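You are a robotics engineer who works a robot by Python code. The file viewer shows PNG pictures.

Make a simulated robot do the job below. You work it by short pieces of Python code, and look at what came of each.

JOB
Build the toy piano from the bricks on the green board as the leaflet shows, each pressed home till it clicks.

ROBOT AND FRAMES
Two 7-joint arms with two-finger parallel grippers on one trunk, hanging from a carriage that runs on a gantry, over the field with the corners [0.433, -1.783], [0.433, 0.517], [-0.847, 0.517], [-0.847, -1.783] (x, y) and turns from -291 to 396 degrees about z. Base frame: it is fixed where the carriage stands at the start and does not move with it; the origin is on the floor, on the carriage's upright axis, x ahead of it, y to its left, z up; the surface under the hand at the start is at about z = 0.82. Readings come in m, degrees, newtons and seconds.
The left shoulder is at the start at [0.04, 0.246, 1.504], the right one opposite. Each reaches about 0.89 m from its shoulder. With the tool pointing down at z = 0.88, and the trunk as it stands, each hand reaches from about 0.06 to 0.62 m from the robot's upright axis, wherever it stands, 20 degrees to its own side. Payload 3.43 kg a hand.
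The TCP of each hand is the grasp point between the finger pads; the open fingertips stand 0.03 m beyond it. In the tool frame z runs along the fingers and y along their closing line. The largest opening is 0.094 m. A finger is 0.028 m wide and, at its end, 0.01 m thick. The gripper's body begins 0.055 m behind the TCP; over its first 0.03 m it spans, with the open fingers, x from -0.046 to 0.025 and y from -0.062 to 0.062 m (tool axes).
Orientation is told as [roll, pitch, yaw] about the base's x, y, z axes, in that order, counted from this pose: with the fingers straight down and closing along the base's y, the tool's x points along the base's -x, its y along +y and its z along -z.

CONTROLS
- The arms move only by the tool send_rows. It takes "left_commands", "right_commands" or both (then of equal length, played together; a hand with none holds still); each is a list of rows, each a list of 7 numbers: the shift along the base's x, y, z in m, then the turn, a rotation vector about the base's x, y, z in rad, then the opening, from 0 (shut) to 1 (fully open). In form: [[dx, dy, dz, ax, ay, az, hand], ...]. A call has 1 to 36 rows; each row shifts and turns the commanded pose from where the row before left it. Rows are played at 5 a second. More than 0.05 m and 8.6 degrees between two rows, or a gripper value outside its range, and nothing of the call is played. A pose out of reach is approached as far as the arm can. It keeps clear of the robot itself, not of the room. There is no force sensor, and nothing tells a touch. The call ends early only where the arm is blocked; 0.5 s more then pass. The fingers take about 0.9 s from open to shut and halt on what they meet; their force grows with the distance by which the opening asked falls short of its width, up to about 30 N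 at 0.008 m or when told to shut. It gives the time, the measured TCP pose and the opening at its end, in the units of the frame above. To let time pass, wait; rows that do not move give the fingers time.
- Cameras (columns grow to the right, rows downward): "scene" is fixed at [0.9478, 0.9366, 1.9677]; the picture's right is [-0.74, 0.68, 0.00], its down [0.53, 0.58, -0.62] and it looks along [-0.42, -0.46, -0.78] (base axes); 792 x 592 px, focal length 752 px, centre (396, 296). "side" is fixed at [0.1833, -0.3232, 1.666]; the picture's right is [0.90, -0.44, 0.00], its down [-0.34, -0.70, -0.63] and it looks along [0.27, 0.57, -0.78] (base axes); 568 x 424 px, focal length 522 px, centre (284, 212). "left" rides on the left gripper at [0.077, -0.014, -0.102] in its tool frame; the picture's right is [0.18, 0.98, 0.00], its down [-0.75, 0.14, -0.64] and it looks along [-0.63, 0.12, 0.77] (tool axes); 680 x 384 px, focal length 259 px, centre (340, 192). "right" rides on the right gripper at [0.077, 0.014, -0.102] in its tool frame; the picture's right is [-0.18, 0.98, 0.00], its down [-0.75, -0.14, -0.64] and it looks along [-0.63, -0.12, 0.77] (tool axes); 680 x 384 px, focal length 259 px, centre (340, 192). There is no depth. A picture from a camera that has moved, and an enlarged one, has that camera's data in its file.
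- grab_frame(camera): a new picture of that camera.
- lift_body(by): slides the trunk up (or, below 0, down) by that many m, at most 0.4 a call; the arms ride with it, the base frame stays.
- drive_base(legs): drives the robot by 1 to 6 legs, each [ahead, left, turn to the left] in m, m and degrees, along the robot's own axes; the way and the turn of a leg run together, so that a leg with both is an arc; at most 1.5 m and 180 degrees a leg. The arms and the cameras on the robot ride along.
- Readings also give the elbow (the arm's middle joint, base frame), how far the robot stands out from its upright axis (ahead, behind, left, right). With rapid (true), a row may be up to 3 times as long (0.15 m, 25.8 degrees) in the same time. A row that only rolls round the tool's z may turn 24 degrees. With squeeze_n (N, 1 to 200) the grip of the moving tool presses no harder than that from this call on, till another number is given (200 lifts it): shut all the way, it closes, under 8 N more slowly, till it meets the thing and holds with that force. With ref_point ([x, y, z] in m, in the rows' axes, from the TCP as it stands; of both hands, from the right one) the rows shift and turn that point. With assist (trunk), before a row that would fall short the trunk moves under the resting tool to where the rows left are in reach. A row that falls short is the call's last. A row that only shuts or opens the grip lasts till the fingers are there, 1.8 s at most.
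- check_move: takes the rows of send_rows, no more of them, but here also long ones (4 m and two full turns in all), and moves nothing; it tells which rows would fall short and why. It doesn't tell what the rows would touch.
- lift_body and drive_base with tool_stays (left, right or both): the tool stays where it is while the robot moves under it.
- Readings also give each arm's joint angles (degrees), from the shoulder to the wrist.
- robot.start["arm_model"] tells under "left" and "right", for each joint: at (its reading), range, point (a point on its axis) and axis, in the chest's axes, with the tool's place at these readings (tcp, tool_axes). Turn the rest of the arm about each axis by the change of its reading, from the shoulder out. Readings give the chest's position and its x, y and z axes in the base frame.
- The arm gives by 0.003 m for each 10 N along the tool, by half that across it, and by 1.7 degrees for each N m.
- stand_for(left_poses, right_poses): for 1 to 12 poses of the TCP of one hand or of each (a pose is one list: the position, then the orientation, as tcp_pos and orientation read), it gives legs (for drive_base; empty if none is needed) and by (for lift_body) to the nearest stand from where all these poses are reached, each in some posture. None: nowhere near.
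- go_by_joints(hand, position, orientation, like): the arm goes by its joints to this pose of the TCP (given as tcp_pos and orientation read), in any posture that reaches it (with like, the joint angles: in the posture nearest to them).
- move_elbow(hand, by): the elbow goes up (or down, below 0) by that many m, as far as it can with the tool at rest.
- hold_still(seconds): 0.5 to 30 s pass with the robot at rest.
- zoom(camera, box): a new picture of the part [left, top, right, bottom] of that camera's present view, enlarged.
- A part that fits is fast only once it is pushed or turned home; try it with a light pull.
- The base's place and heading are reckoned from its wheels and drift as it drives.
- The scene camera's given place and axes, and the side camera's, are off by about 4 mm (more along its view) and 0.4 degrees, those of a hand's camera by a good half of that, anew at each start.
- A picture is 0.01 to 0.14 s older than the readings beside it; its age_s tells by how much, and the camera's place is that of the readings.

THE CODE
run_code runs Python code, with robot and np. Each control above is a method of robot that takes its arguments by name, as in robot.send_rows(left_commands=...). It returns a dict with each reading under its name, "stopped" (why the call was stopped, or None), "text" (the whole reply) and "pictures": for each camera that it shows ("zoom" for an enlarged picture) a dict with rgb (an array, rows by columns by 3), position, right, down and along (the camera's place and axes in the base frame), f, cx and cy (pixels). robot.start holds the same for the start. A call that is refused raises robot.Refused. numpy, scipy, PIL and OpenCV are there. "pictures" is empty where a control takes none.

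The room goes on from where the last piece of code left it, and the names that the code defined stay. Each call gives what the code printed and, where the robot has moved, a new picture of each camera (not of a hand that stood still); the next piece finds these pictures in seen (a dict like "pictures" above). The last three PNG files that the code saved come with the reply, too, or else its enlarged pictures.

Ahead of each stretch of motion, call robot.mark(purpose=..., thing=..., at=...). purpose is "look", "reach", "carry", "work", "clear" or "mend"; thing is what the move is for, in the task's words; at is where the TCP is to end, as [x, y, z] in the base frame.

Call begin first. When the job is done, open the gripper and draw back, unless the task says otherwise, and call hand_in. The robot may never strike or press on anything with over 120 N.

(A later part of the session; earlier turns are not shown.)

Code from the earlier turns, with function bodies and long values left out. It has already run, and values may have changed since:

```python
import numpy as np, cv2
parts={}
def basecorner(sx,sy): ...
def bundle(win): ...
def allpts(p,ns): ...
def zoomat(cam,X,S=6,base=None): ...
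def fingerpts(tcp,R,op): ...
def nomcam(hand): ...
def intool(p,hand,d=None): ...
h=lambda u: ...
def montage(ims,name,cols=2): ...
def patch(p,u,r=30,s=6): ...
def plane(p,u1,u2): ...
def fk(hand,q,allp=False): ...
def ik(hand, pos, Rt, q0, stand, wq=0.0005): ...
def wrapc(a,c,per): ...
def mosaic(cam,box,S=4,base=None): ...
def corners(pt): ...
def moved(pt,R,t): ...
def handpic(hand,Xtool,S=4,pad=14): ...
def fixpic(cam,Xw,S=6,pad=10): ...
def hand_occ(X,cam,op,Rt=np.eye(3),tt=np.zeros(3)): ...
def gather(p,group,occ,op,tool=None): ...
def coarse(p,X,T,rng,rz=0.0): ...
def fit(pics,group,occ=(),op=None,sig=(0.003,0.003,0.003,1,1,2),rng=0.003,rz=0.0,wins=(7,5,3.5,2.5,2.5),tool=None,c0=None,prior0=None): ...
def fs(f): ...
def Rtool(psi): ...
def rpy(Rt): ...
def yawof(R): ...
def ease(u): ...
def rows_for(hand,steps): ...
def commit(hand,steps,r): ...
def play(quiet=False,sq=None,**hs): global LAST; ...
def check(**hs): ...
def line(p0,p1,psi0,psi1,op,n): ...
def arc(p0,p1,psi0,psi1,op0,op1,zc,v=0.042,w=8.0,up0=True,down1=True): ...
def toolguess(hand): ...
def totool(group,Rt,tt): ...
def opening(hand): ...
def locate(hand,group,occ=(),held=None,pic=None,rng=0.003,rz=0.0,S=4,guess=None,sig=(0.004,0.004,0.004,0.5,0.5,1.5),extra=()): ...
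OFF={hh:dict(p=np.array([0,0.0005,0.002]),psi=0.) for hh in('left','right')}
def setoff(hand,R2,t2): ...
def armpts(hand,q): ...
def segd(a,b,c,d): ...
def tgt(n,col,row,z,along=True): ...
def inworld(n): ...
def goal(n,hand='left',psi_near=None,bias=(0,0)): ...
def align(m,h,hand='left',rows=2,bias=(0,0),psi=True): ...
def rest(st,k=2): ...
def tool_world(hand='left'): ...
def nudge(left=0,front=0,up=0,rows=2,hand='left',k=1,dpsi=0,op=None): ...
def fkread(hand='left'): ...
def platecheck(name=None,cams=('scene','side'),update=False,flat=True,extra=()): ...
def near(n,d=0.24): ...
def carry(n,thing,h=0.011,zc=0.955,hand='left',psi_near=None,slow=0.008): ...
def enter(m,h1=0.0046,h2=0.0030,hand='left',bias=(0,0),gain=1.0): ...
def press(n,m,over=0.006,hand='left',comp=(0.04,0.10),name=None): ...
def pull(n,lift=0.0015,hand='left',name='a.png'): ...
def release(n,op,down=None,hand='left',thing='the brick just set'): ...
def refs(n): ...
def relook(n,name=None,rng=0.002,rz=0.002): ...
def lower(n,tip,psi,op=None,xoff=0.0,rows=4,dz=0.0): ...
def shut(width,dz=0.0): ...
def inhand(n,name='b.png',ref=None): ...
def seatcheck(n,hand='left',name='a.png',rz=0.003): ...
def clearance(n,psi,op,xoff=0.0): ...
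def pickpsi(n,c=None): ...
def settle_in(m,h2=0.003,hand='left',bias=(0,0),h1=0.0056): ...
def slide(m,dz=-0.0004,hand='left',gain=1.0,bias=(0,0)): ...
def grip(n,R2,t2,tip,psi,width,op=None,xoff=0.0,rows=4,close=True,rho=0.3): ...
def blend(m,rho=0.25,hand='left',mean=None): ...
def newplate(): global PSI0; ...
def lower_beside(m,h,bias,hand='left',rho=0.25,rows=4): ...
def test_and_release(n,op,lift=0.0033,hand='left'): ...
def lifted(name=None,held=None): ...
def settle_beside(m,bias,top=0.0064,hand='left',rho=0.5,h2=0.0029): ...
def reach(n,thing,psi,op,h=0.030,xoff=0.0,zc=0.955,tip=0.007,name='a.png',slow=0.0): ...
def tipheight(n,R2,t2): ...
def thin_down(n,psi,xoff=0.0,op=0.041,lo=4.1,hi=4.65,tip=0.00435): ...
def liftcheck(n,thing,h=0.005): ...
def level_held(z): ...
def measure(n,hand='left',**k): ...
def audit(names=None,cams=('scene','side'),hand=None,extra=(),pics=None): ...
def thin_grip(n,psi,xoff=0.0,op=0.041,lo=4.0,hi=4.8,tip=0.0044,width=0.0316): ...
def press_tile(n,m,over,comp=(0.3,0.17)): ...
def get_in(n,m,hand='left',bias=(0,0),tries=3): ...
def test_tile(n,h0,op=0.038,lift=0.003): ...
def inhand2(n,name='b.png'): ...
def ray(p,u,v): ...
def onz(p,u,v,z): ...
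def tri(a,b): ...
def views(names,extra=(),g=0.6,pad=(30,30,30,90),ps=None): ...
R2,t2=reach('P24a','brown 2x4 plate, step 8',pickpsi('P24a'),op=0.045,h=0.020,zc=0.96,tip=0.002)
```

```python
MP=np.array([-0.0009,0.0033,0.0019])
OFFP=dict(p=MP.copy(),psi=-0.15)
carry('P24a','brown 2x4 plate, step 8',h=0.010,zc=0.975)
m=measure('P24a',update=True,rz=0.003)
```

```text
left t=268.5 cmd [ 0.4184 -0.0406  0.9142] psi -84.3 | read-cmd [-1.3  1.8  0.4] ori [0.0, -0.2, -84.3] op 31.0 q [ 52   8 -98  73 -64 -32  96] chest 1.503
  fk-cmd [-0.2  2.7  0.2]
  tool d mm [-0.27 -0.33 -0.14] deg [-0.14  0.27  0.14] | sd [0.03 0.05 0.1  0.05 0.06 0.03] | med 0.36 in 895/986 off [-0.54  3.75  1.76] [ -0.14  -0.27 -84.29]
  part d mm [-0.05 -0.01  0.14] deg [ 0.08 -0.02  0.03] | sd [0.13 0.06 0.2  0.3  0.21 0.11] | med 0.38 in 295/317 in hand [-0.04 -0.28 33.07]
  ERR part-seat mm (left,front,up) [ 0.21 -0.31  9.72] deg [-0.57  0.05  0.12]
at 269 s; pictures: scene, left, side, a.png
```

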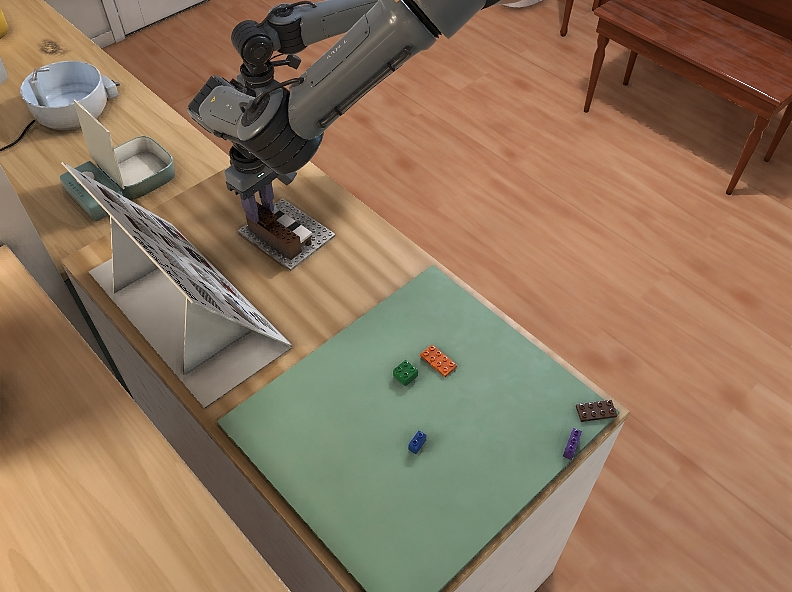

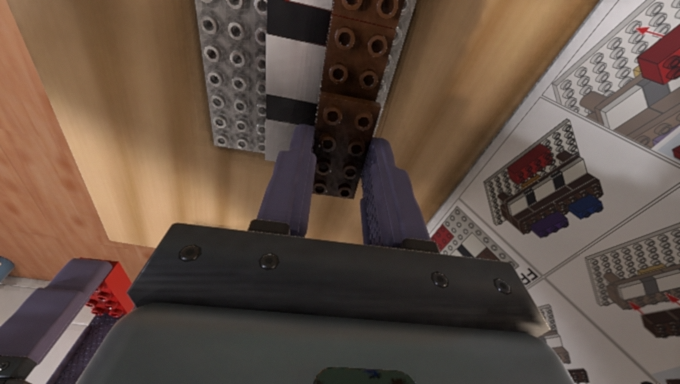

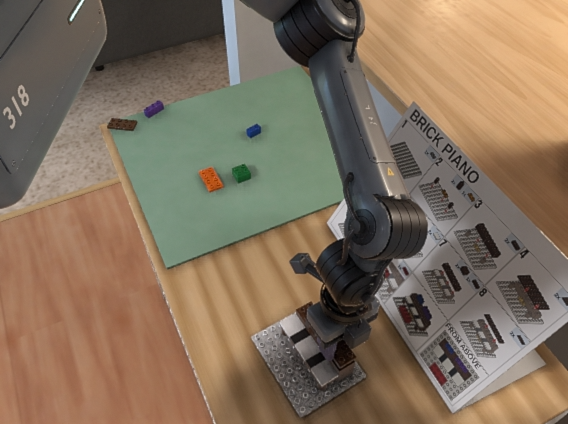

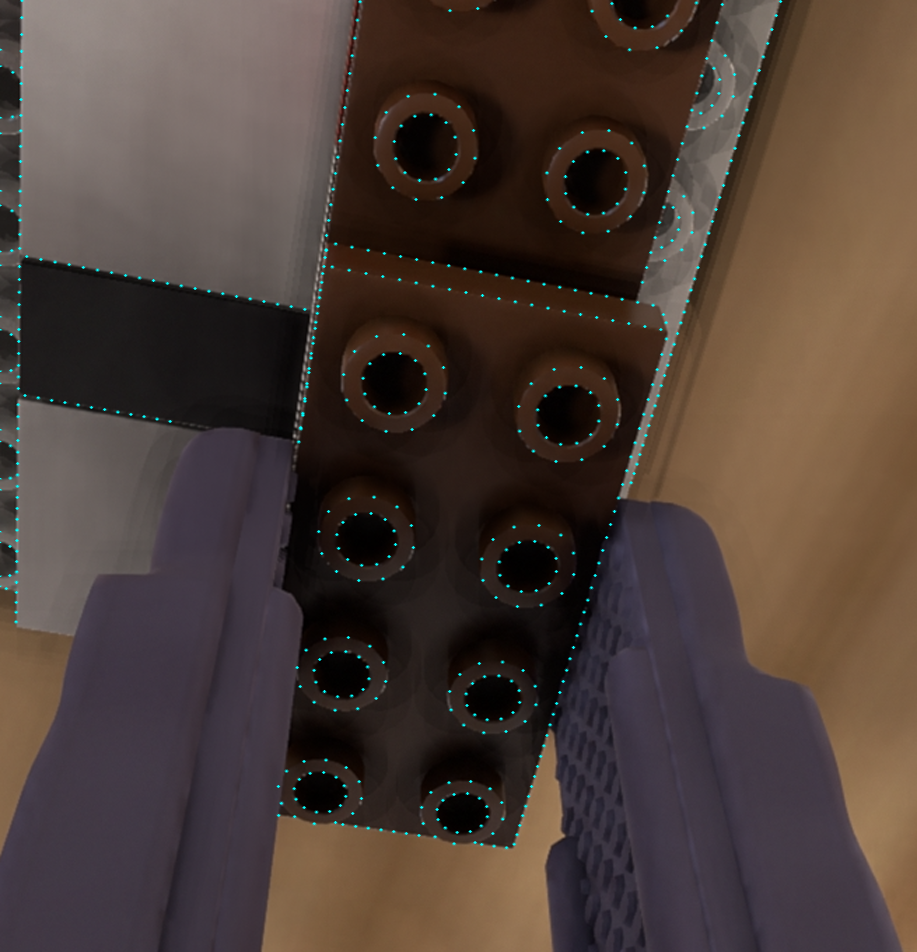

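```python
robot.mark(purpose='work',thing='press the brown 2x4 plate home, step 8',at=list(map(float,goal('P24a')[1])))
m=get_in('P24a',m)
```

```text
left t=269.8 cmd [ 0.4182 -0.0406  0.9074] psi -84.4 | read-cmd [-0.4  3.1  0.8] ori [-0.1, -0.1, -84.3] op 31.0 q [ 52   8 -98  72 -63 -31  95] chest 1.503
  tool d mm [0.41 0.24 0.25] deg [-0.17  0.18 -0.08] | sd [0.03 0.04 0.09 0.05 0.06 0.03] | med 0.36 in 893/988 off [-0.66  3.43  2.01] [ -0.17  -0.18 -84.49]
  part d mm [ 0.05 -0.05 -0.07] deg [ 0.11  0.07 -0.05] | sd [0.12 0.06 0.19 0.29 0.2  0.1 ] | med 0.24 in 287/316 in hand [ 0.01 -0.33 33.  ]
  ERR part-seat mm (left,front,up) [-0.01  0.01  3.25] deg [-0.44  0.2  -0.03]
at 270 s; pictures: scene, left, side, a.png
```

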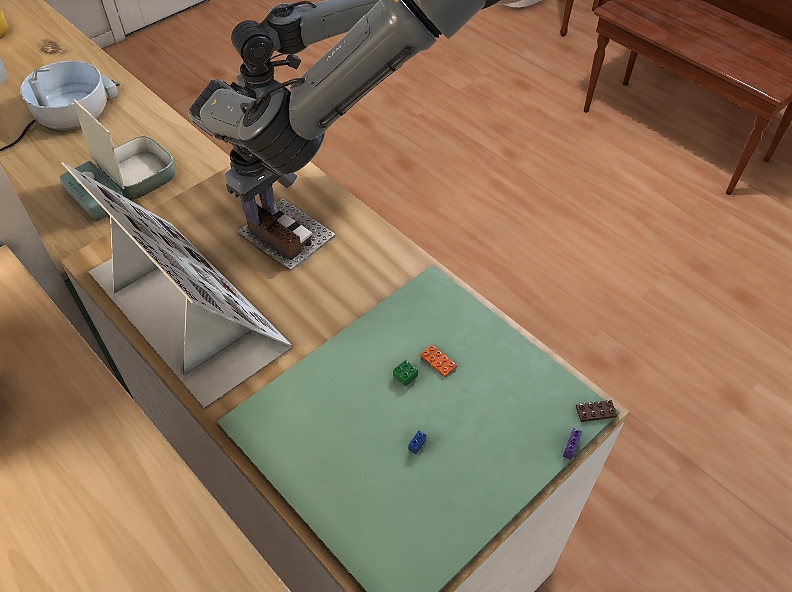

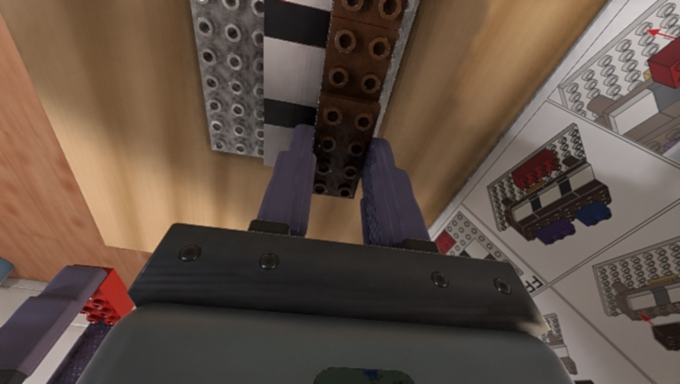

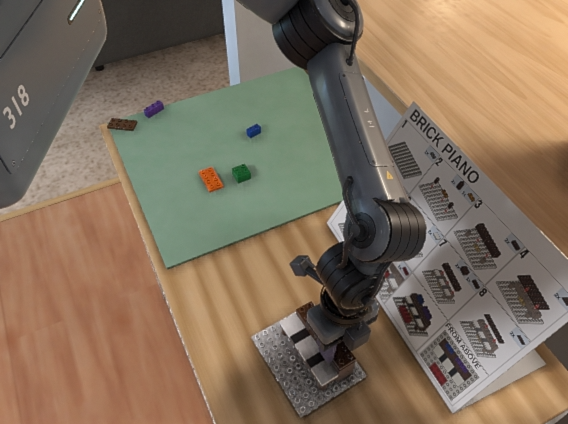

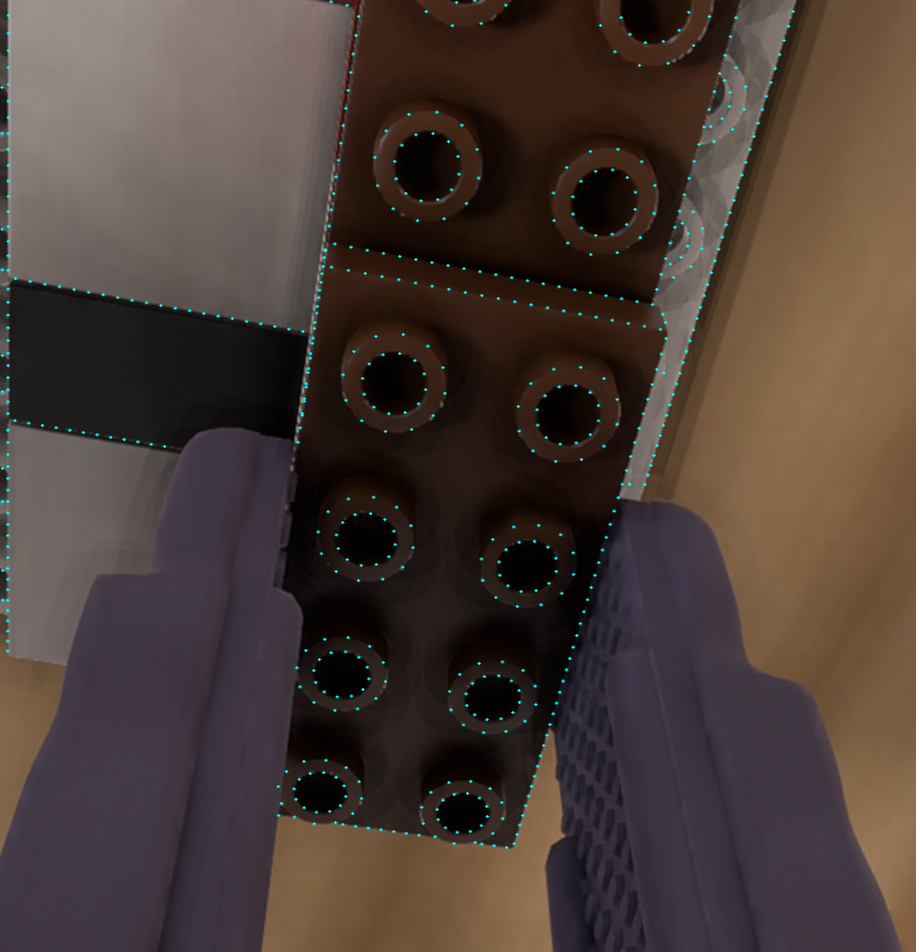

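```python
m=press('P24a',m,over=0.0105,comp=(0.2,0.17),name='a.png')
ps,grp=audit(['B22a','B24b','B22b','P24a'],extra=['P24a'])
views(('P24a','B22b','P44b','P44a'),ps=ps)
```

```text
left t=271.1 cmd [ 0.4163 -0.0387  0.8936] psi -84.4 | read-cmd [0.9 0.9 9.9] ori [0.1, -0.2, -84.4] op 31.0 q [ 51   8 -99  72 -63 -32  95] chest 1.503
  tool d mm [ 0.15  0.09 -0.46] deg [ 0.    0.31 -0.03] | sd [0.03 0.04 0.09 0.04 0.05 0.03] | med 0.39 in 948/1057 off [ 1.23  1.5  12.06] [  0.    -0.31 -84.51]
  part d mm [-0.03 -0.02 -0.12] deg [ 0.27  0.43 -0.07] | sd [0.17 0.07 0.25 0.31 0.22 0.11] | med 0.31 in 246/283 in hand [-0.07 -0.31 32.95]
  ERR part-seat mm (left,front,up) [-0.15 -0.02 -0.41] deg [-0.21  0.21 -0.04]
  base d mm [ 0.33  0.25 -0.08] deg [0.   0.04 0.15] | sd [0.03 0.03 0.04 0.04 0.05 0.02] | med 0.19 in 2614/2713
  B22a  d mm [ 0.01 -0.03 -0.71] deg [0.22 0.04 0.01] | sd [0.18 0.18 1.16 0.81 0.88 0.19] | med 0.09 in 35/35
  B24b  d mm [-0.01 -0.    0.3 ] deg [-0.16  0.07 -0.04] | sd [0.17 0.19 0.36 0.45 0.43 0.18] | med 0.17 in 178/182
  B22b  d mm [-0.02 -0.04  0.1 ] deg [ 0.03  0.04 -0.04] | sd [0.12 0.13 0.11 0.41 0.36 0.18] | med 0.21 in 313/333
  P24a  d mm [0.01 0.02 0.1 ] deg [0.03 0.   0.  ] | sd [0.1  0.12 0.14 0.36 0.53 0.15] | med 0.19 in 259/284
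at 271 s; pictures: scene, left, side, a.png, v0.png, v1.png
```

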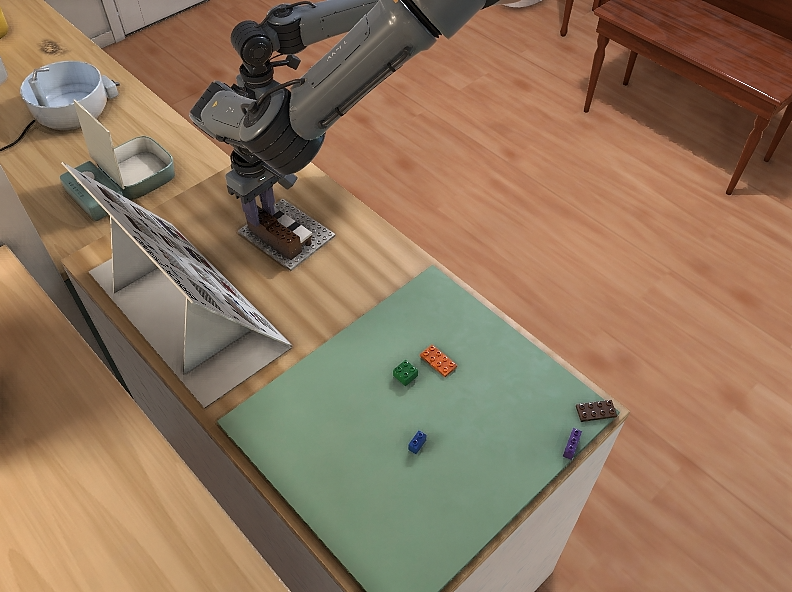

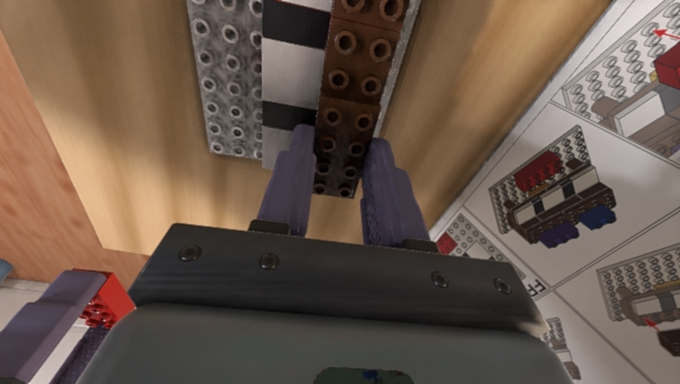

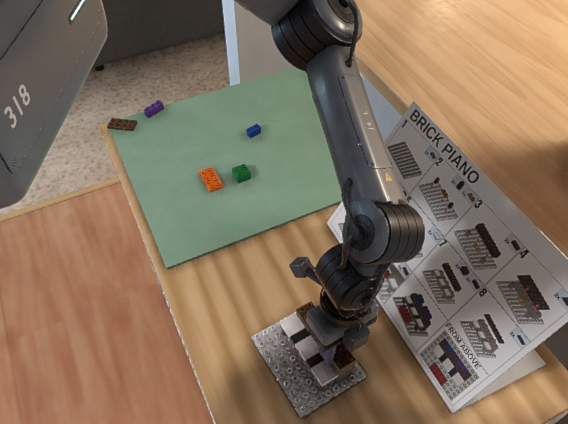

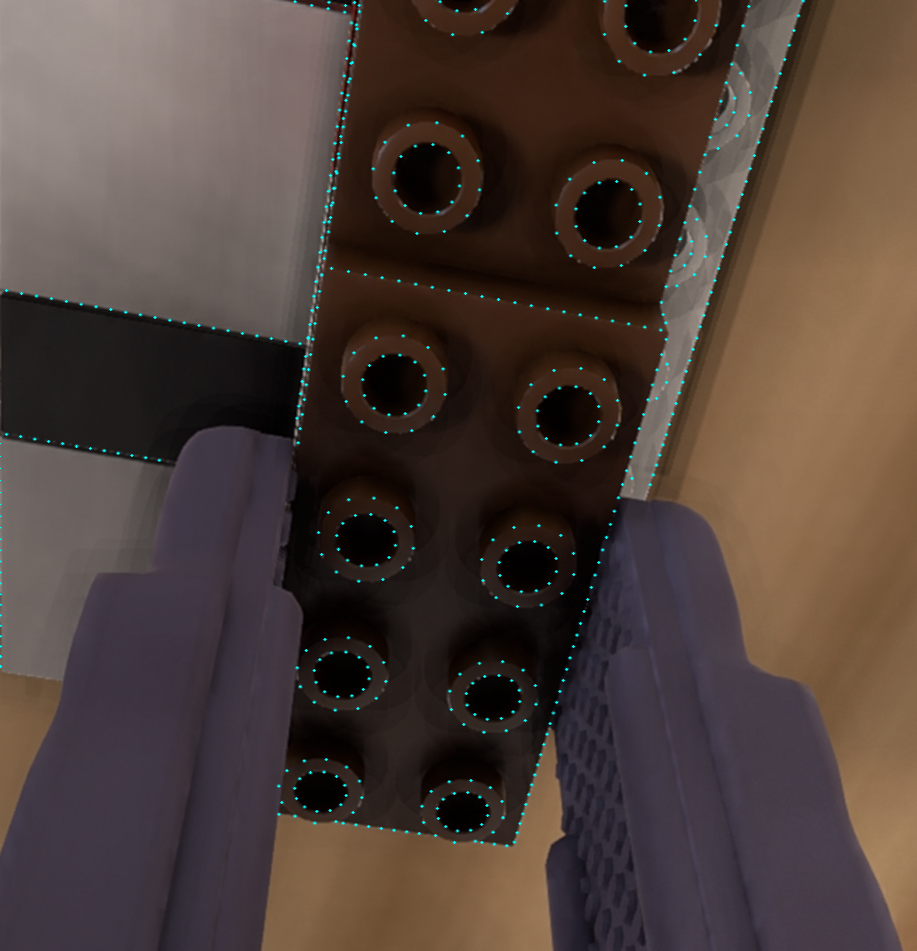

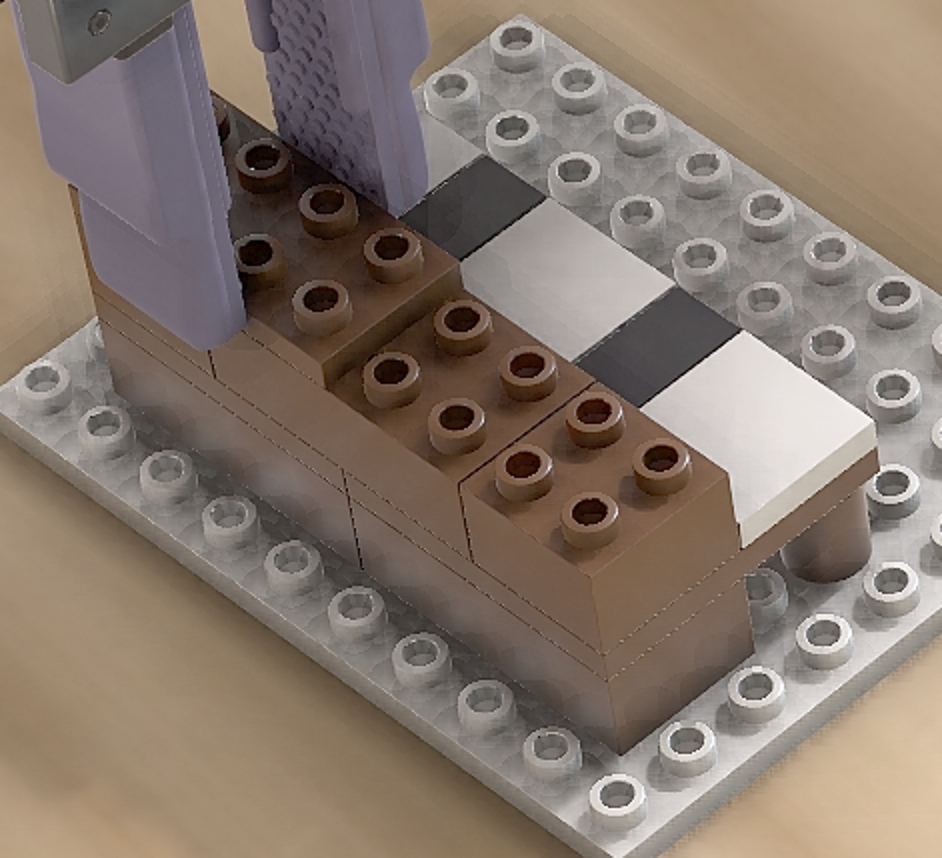

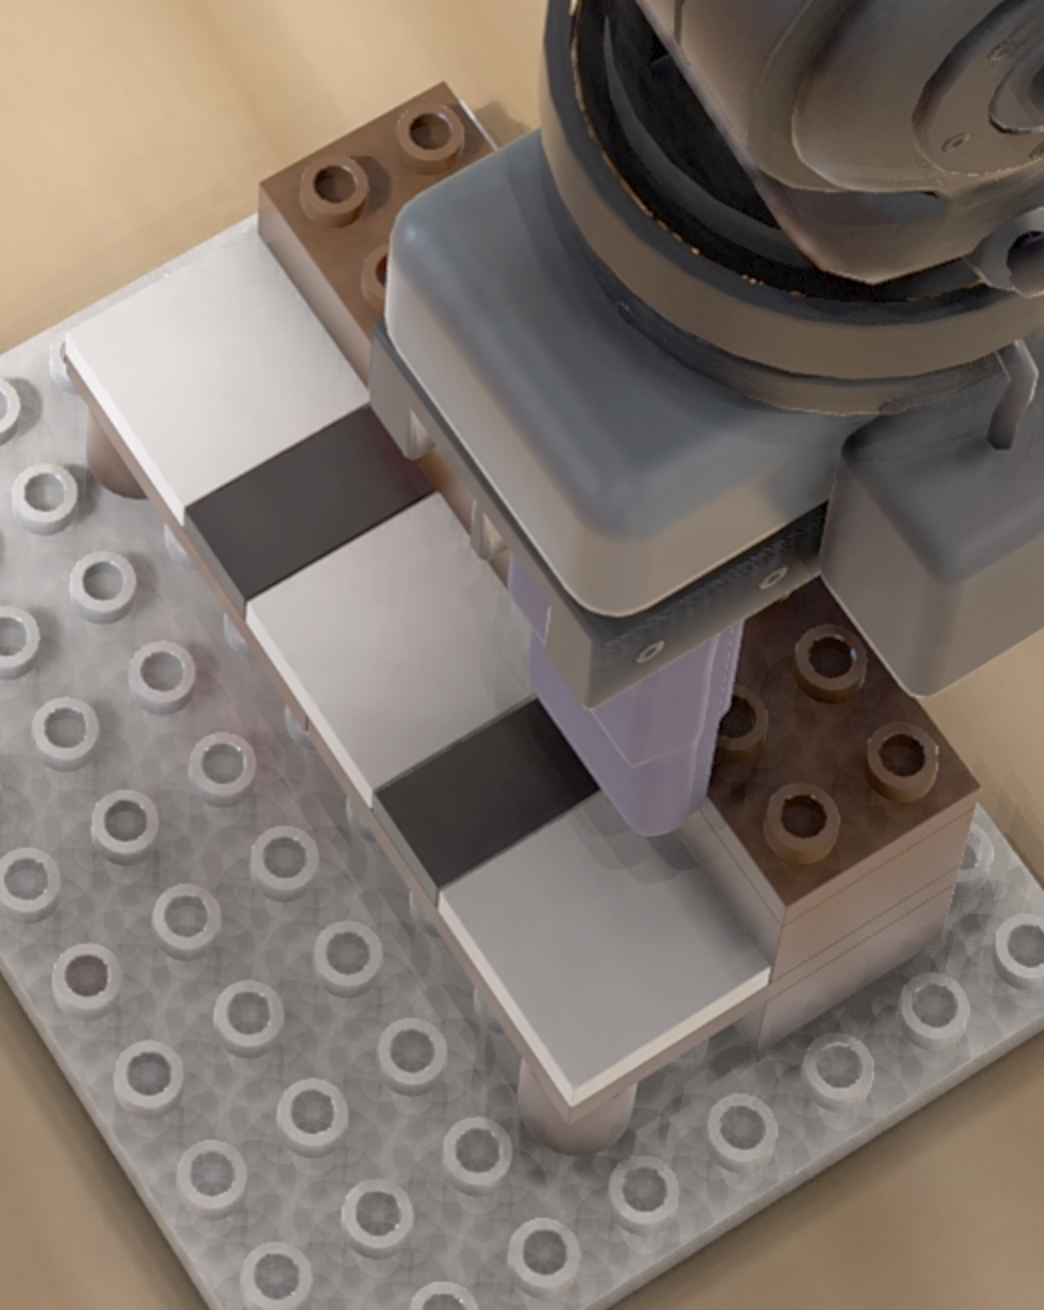

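```python
f,ps=platecheck(update=True);newplate()
test_and_release('P24a',op=0.039,lift=0.003)
print(pickpsi('P24b'),parts['P24b']['t'],clearance('P24b',pickpsi('P24b'),0.045))
```

```text
plate d mm [ 0.35  0.25 -0.01] deg [0.   0.   0.15] | sd [0.02 0.02 0.02 0.01 0.01 0.02] | med 0.23 in 3879/4220
left t=272.2 cmd [ 0.4182 -0.0406  0.9071] psi -84.4 | read-cmd [ 0.3  3.7 -0.4] ori [0.0, -0.2, -84.2] op 31.0 q [ 51   8 -98  72 -63 -32  95] chest 1.502
  tool d mm [-0.15 -0.38 -0.44] deg [-0.01  0.34  0.15] | sd [0.03 0.04 0.09 0.04 0.05 0.03] | med 0.39 in 951/1053 off [-0.31  3.79 -1.43] [ -0.01  -0.34 -84.36]
  part d mm [-0.08 -0.01 -0.05] deg [ 0.23  0.4  -0.06] | sd [0.16 0.07 0.23 0.31 0.22 0.11] | med 0.32 in 245/283 in hand [-0.12 -0.29 33.02]
  ERR part-seat mm (left,front,up) [-0.19 -0.05 -0.46] deg [-0.26  0.18 -0.04]
  plate lifted by about 3.4 mm reading says [0.3 3.7 2.6]
  plate d mm [-0.39  0.59  2.65] deg [0.05 0.08 0.13] | sd [0.03 0.03 0.04 0.04 0.04 0.02] | med 0.23 in 3762/4177
  PULL: base rose 2.58 mm there; part over seat -0.46
-34.532940622322116 [0.2546 0.6938 0.8309] {}
at 273 s; pictures: scene, left, side, 2460_zoom.png, 2461_zoom.png, 2462_zoom.png
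```

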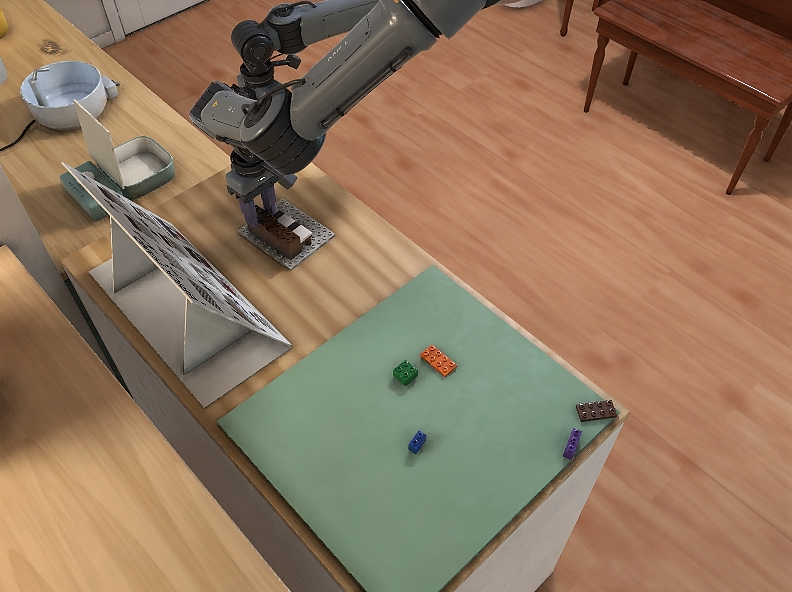

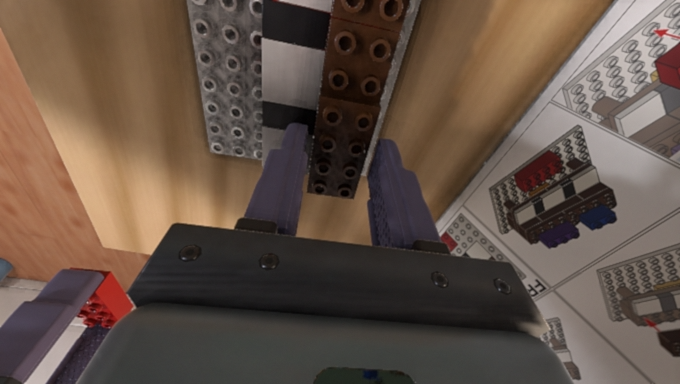

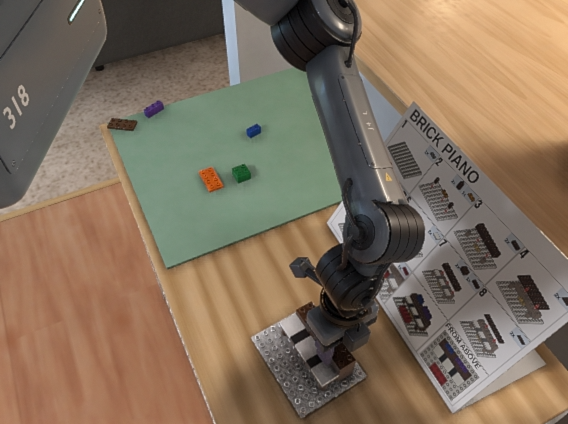

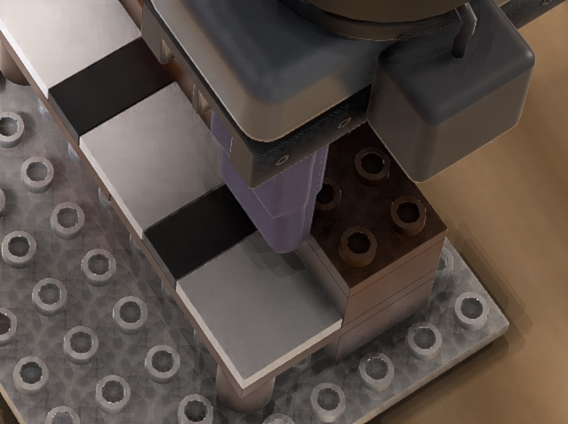

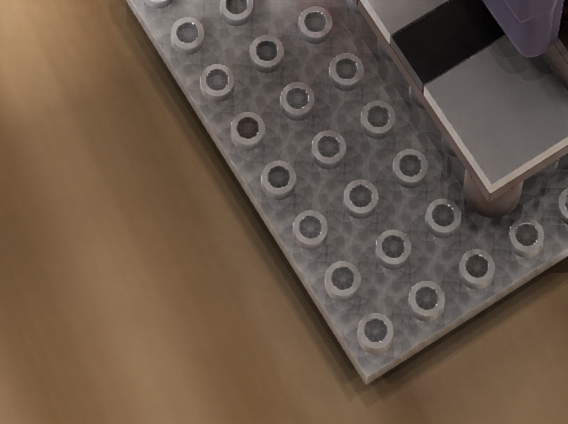

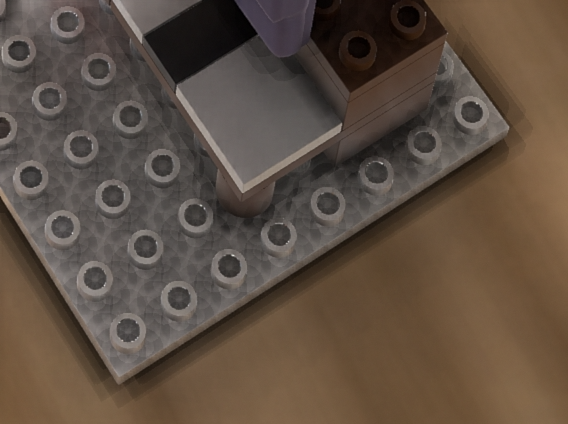

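```python
R2,t2=reach('P24b','brown 2x4 plate, step 8',pickpsi('P24b'),op=0.046,h=0.020,zc=0.96,tip=0.002)
```

```text
left t=278.1 cmd [0.2552 0.6914 0.8788] psi -34.4 | read-cmd [-1.8  1.8  2.8] ori [-0.2, 0.1, -34.5] op 45.8 q [  -3   74 -123   82   35  -10   90] chest 1.502
  plate d mm [-0.2  -0.68  0.  ] deg [0.   0.   0.11] | sd [0.02 0.02 0.02 0.01 0.01 0.02] | med 0.23 in 5109/5469
  tool d mm [-0.95 -0.2   2.41] deg [-0.05  0.01  0.12] | sd [0.1  0.07 0.24 0.26 0.22 0.08] | med 0.24 in 366/399 [-1.26  3.13  4.51] [ -0.05  -0.01 -34.42]
  part in tool [-0.94 -0.18 52.41] yaw -0.12
at 278 s; pictures: scene, left, side, a.png
```

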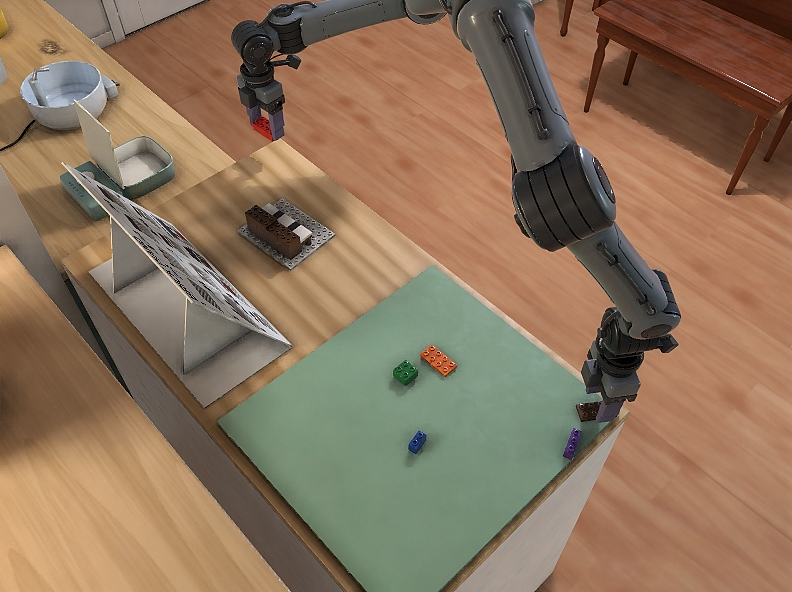

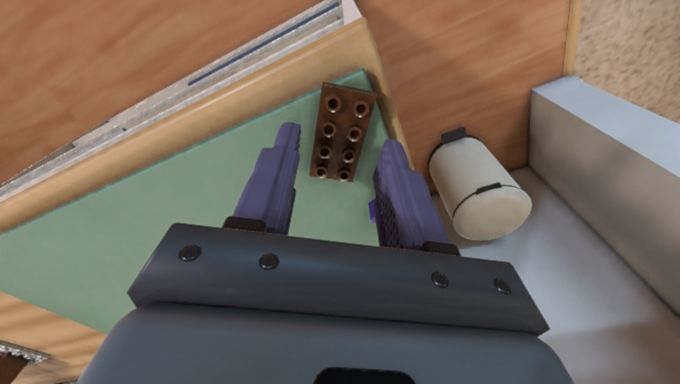

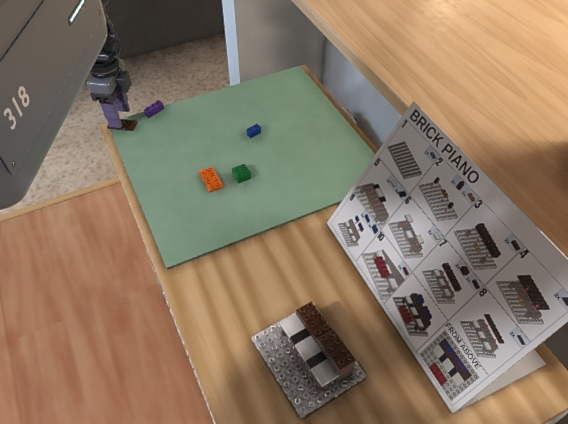

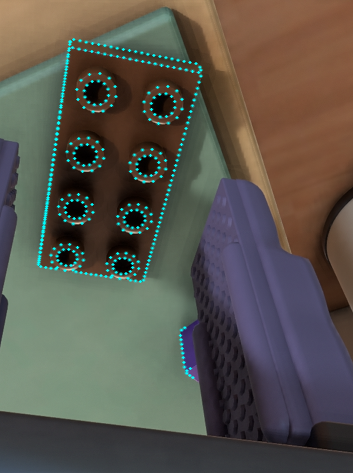

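```python
grip('P24b',R2,t2,0.0025,pickpsi('P24b'),0.0316,op=0.044,rho=0.3)
pic=inhand2('P24b')
```

```text
left t=280.4 cmd [0.2554 0.6912 0.8606] psi -34.4 | read-cmd [-3.   4.1 -0.2] ori [-0.2, 0.2, -34.3] op 30.8 q [  -4   70 -122   77   34   -9   92] chest 1.502
  tool d mm [-1.02 -0.28 -0.61] deg [-0.01 -0.03 -0.23] | sd [0.15 0.06 0.23 0.3  0.22 0.11] | med 0.35 in 266/314 [-1.46  3.43  2.21] [ -0.01   0.03 -34.76]
  part d mm [-0.  0.  0.] deg [-0.01 -0.01 -0.  ] | sd [0.15 0.07 0.23 0.35 0.24 0.11] | med 0.36 in 266/314
  in hand [-1.02 -0.28 31.9 ] [  -0.02    0.04 -179.77]
at 280 s; pictures: scene, left, side, b.png
```

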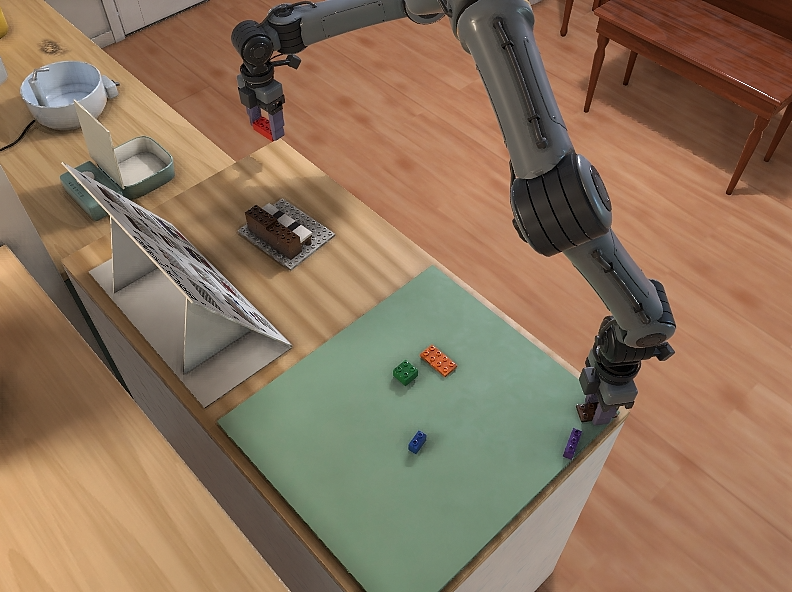

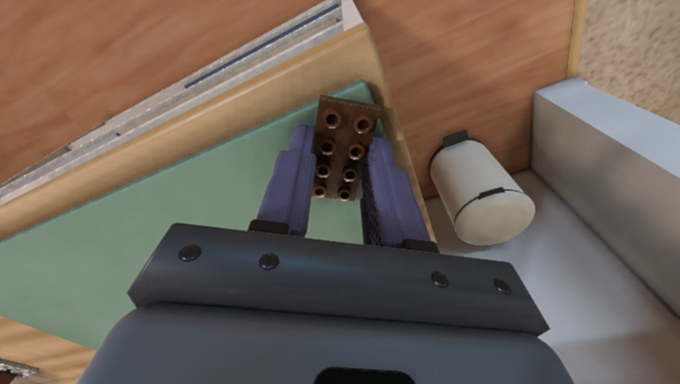

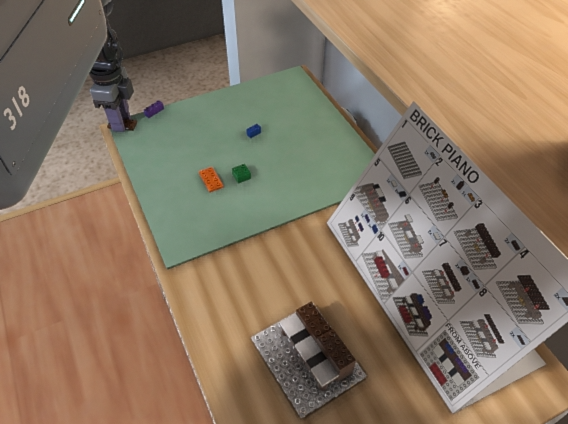

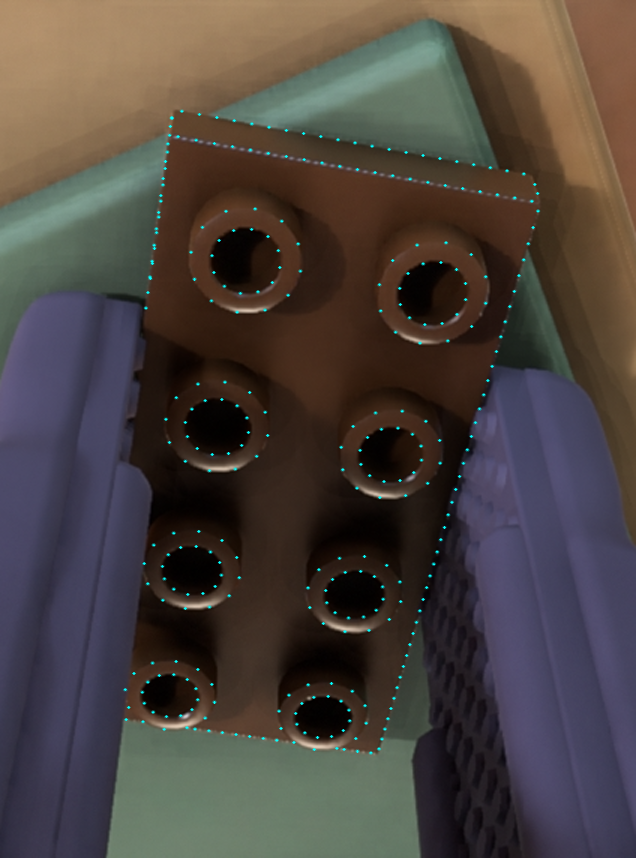

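```python
OFFP=dict(p=MP-parts['Base']['R']@np.array([0.0005,0,0]),psi=-0.15)
carry('P24b','brown 2x4 plate, step 8',h=0.0115,zc=0.975)
OFF['left']['p']=MP.copy()
m=measure('P24b',update=True,rz=0.003)
```

```text
left t=285.9 cmd [0.4122 0.0243 0.9147] psi -84.4 | read-cmd [-1.6  2.5  1.1] ori [-0.1, 0.2, -84.4] op 30.8 q [ 50  18 -99  87 -64 -36  99] chest 1.503
  fk-cmd [-1.5  3.8  0.2]
  tool d mm [-0.87  1.04  0.67] deg [-0.12 -0.16  0.22] | sd [0.04 0.06 0.09 0.05 0.05 0.02] | med 0.34 in 1397/1472 off [-1.94  3.99  2.57] [ -0.12   0.16 -84.33]
  part d mm [ 0.05 -0.04  0.02] deg [ 0.12 -0.22  0.12] | sd [0.13 0.06 0.19 0.3  0.22 0.11] | med 0.33 in 281/314 in hand [-0.97 -0.32 31.92]
  ERR part-seat mm (left,front,up) [ 1.43  1.08 12.15] deg [-0.13  0.21  0.1 ]
at 286 s; pictures: scene, left, side, a.png
```

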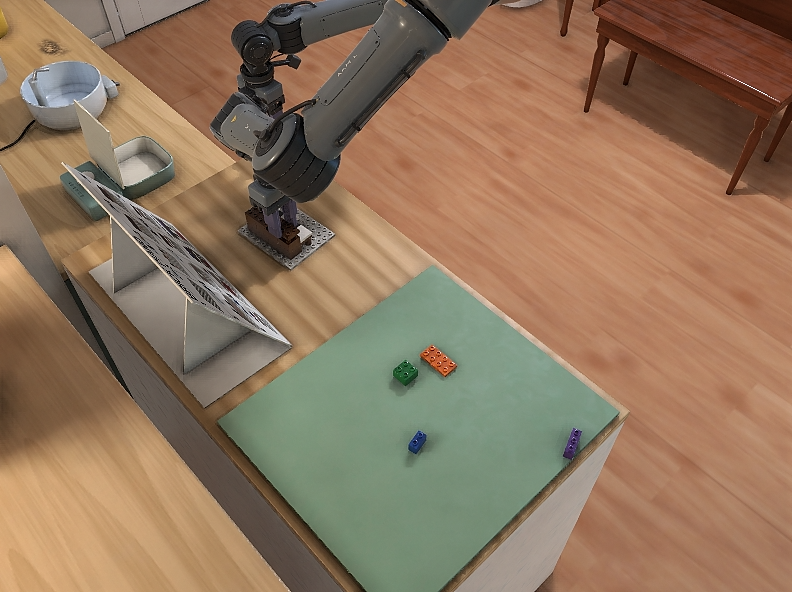

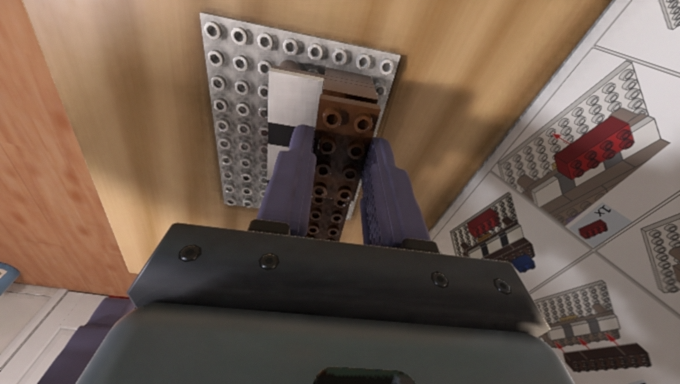

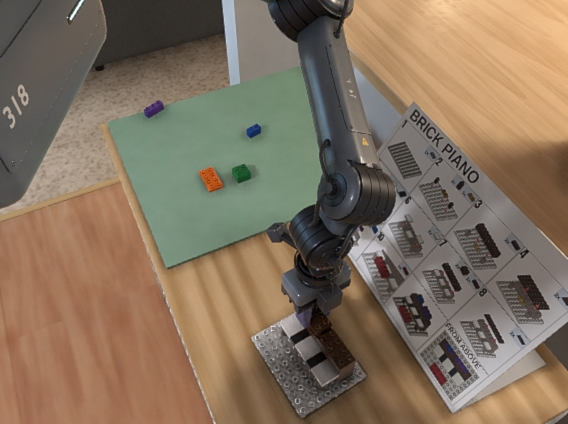

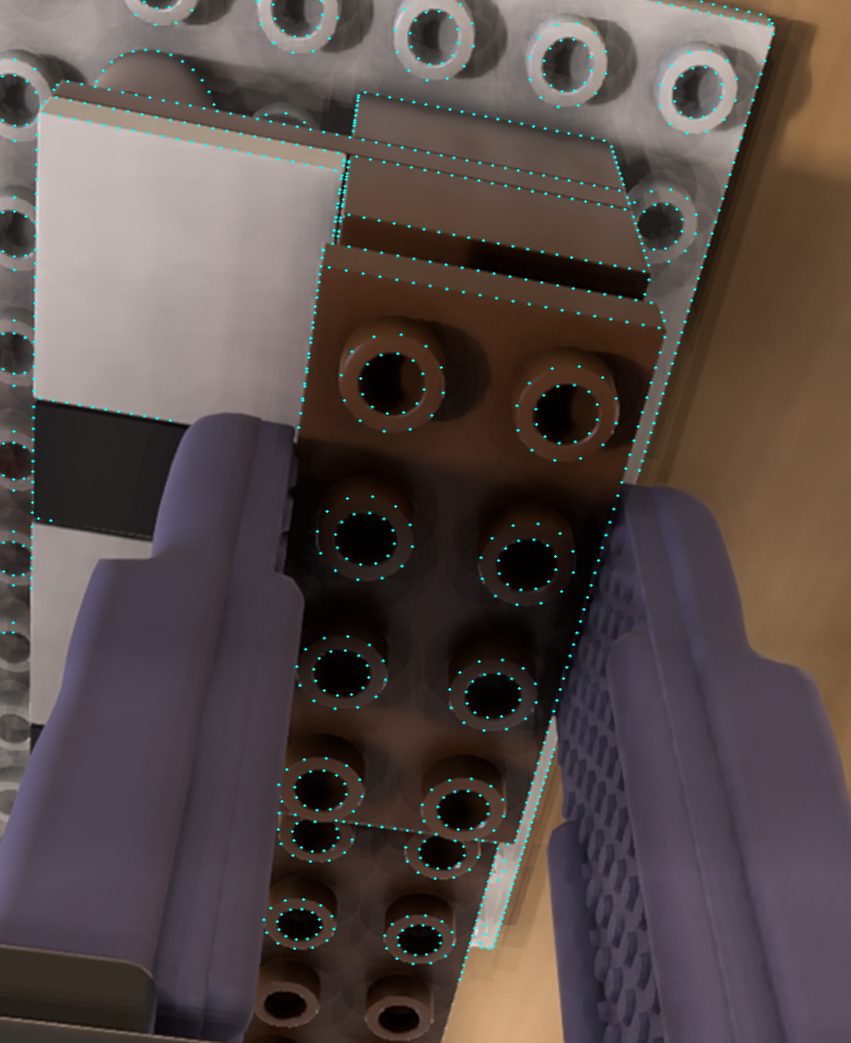

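```python
robot.mark(purpose='work',thing='press the brown 2x4 plate home, step 8',at=list(map(float,goal('P24b')[1])))
settle_beside(m,(0.0008,0),top=0.0064,rho=0.4)
m=measure('P24b',rng=0.001,rz=0.003,update=False)
m=get_in('P24b',m)
```

```text
left t=287.2 cmd [0.4127 0.0234 0.9058] psi -84.5 | read-cmd [-1.8  2.8  1.5] ori [-0.1, 0.2, -84.4] op 30.8 q [  50   18 -100   85  -63  -35   98] chest 1.503
  tool d mm [ 0.4  -0.55  0.4 ] deg [-0.11 -0.18 -0.04] | sd [0.04 0.05 0.08 0.05 0.04 0.02] | med 0.35 in 1363/1456 off [-1.29  3.55  2.97] [ -0.11   0.18 -84.47]
  part d mm [ 0.08 -0.06 -0.13] deg [ 0.1   0.06 -0.03] | sd [0.14 0.07 0.21 0.31 0.22 0.11] | med 0.42 in 266/314 in hand [-0.89 -0.38 31.78]
  ERR part-seat mm (left,front,up) [0.07 0.03 3.83] deg [-0.06  0.3  -0.01]
at 287 s; pictures: scene, left, side, a.png
```

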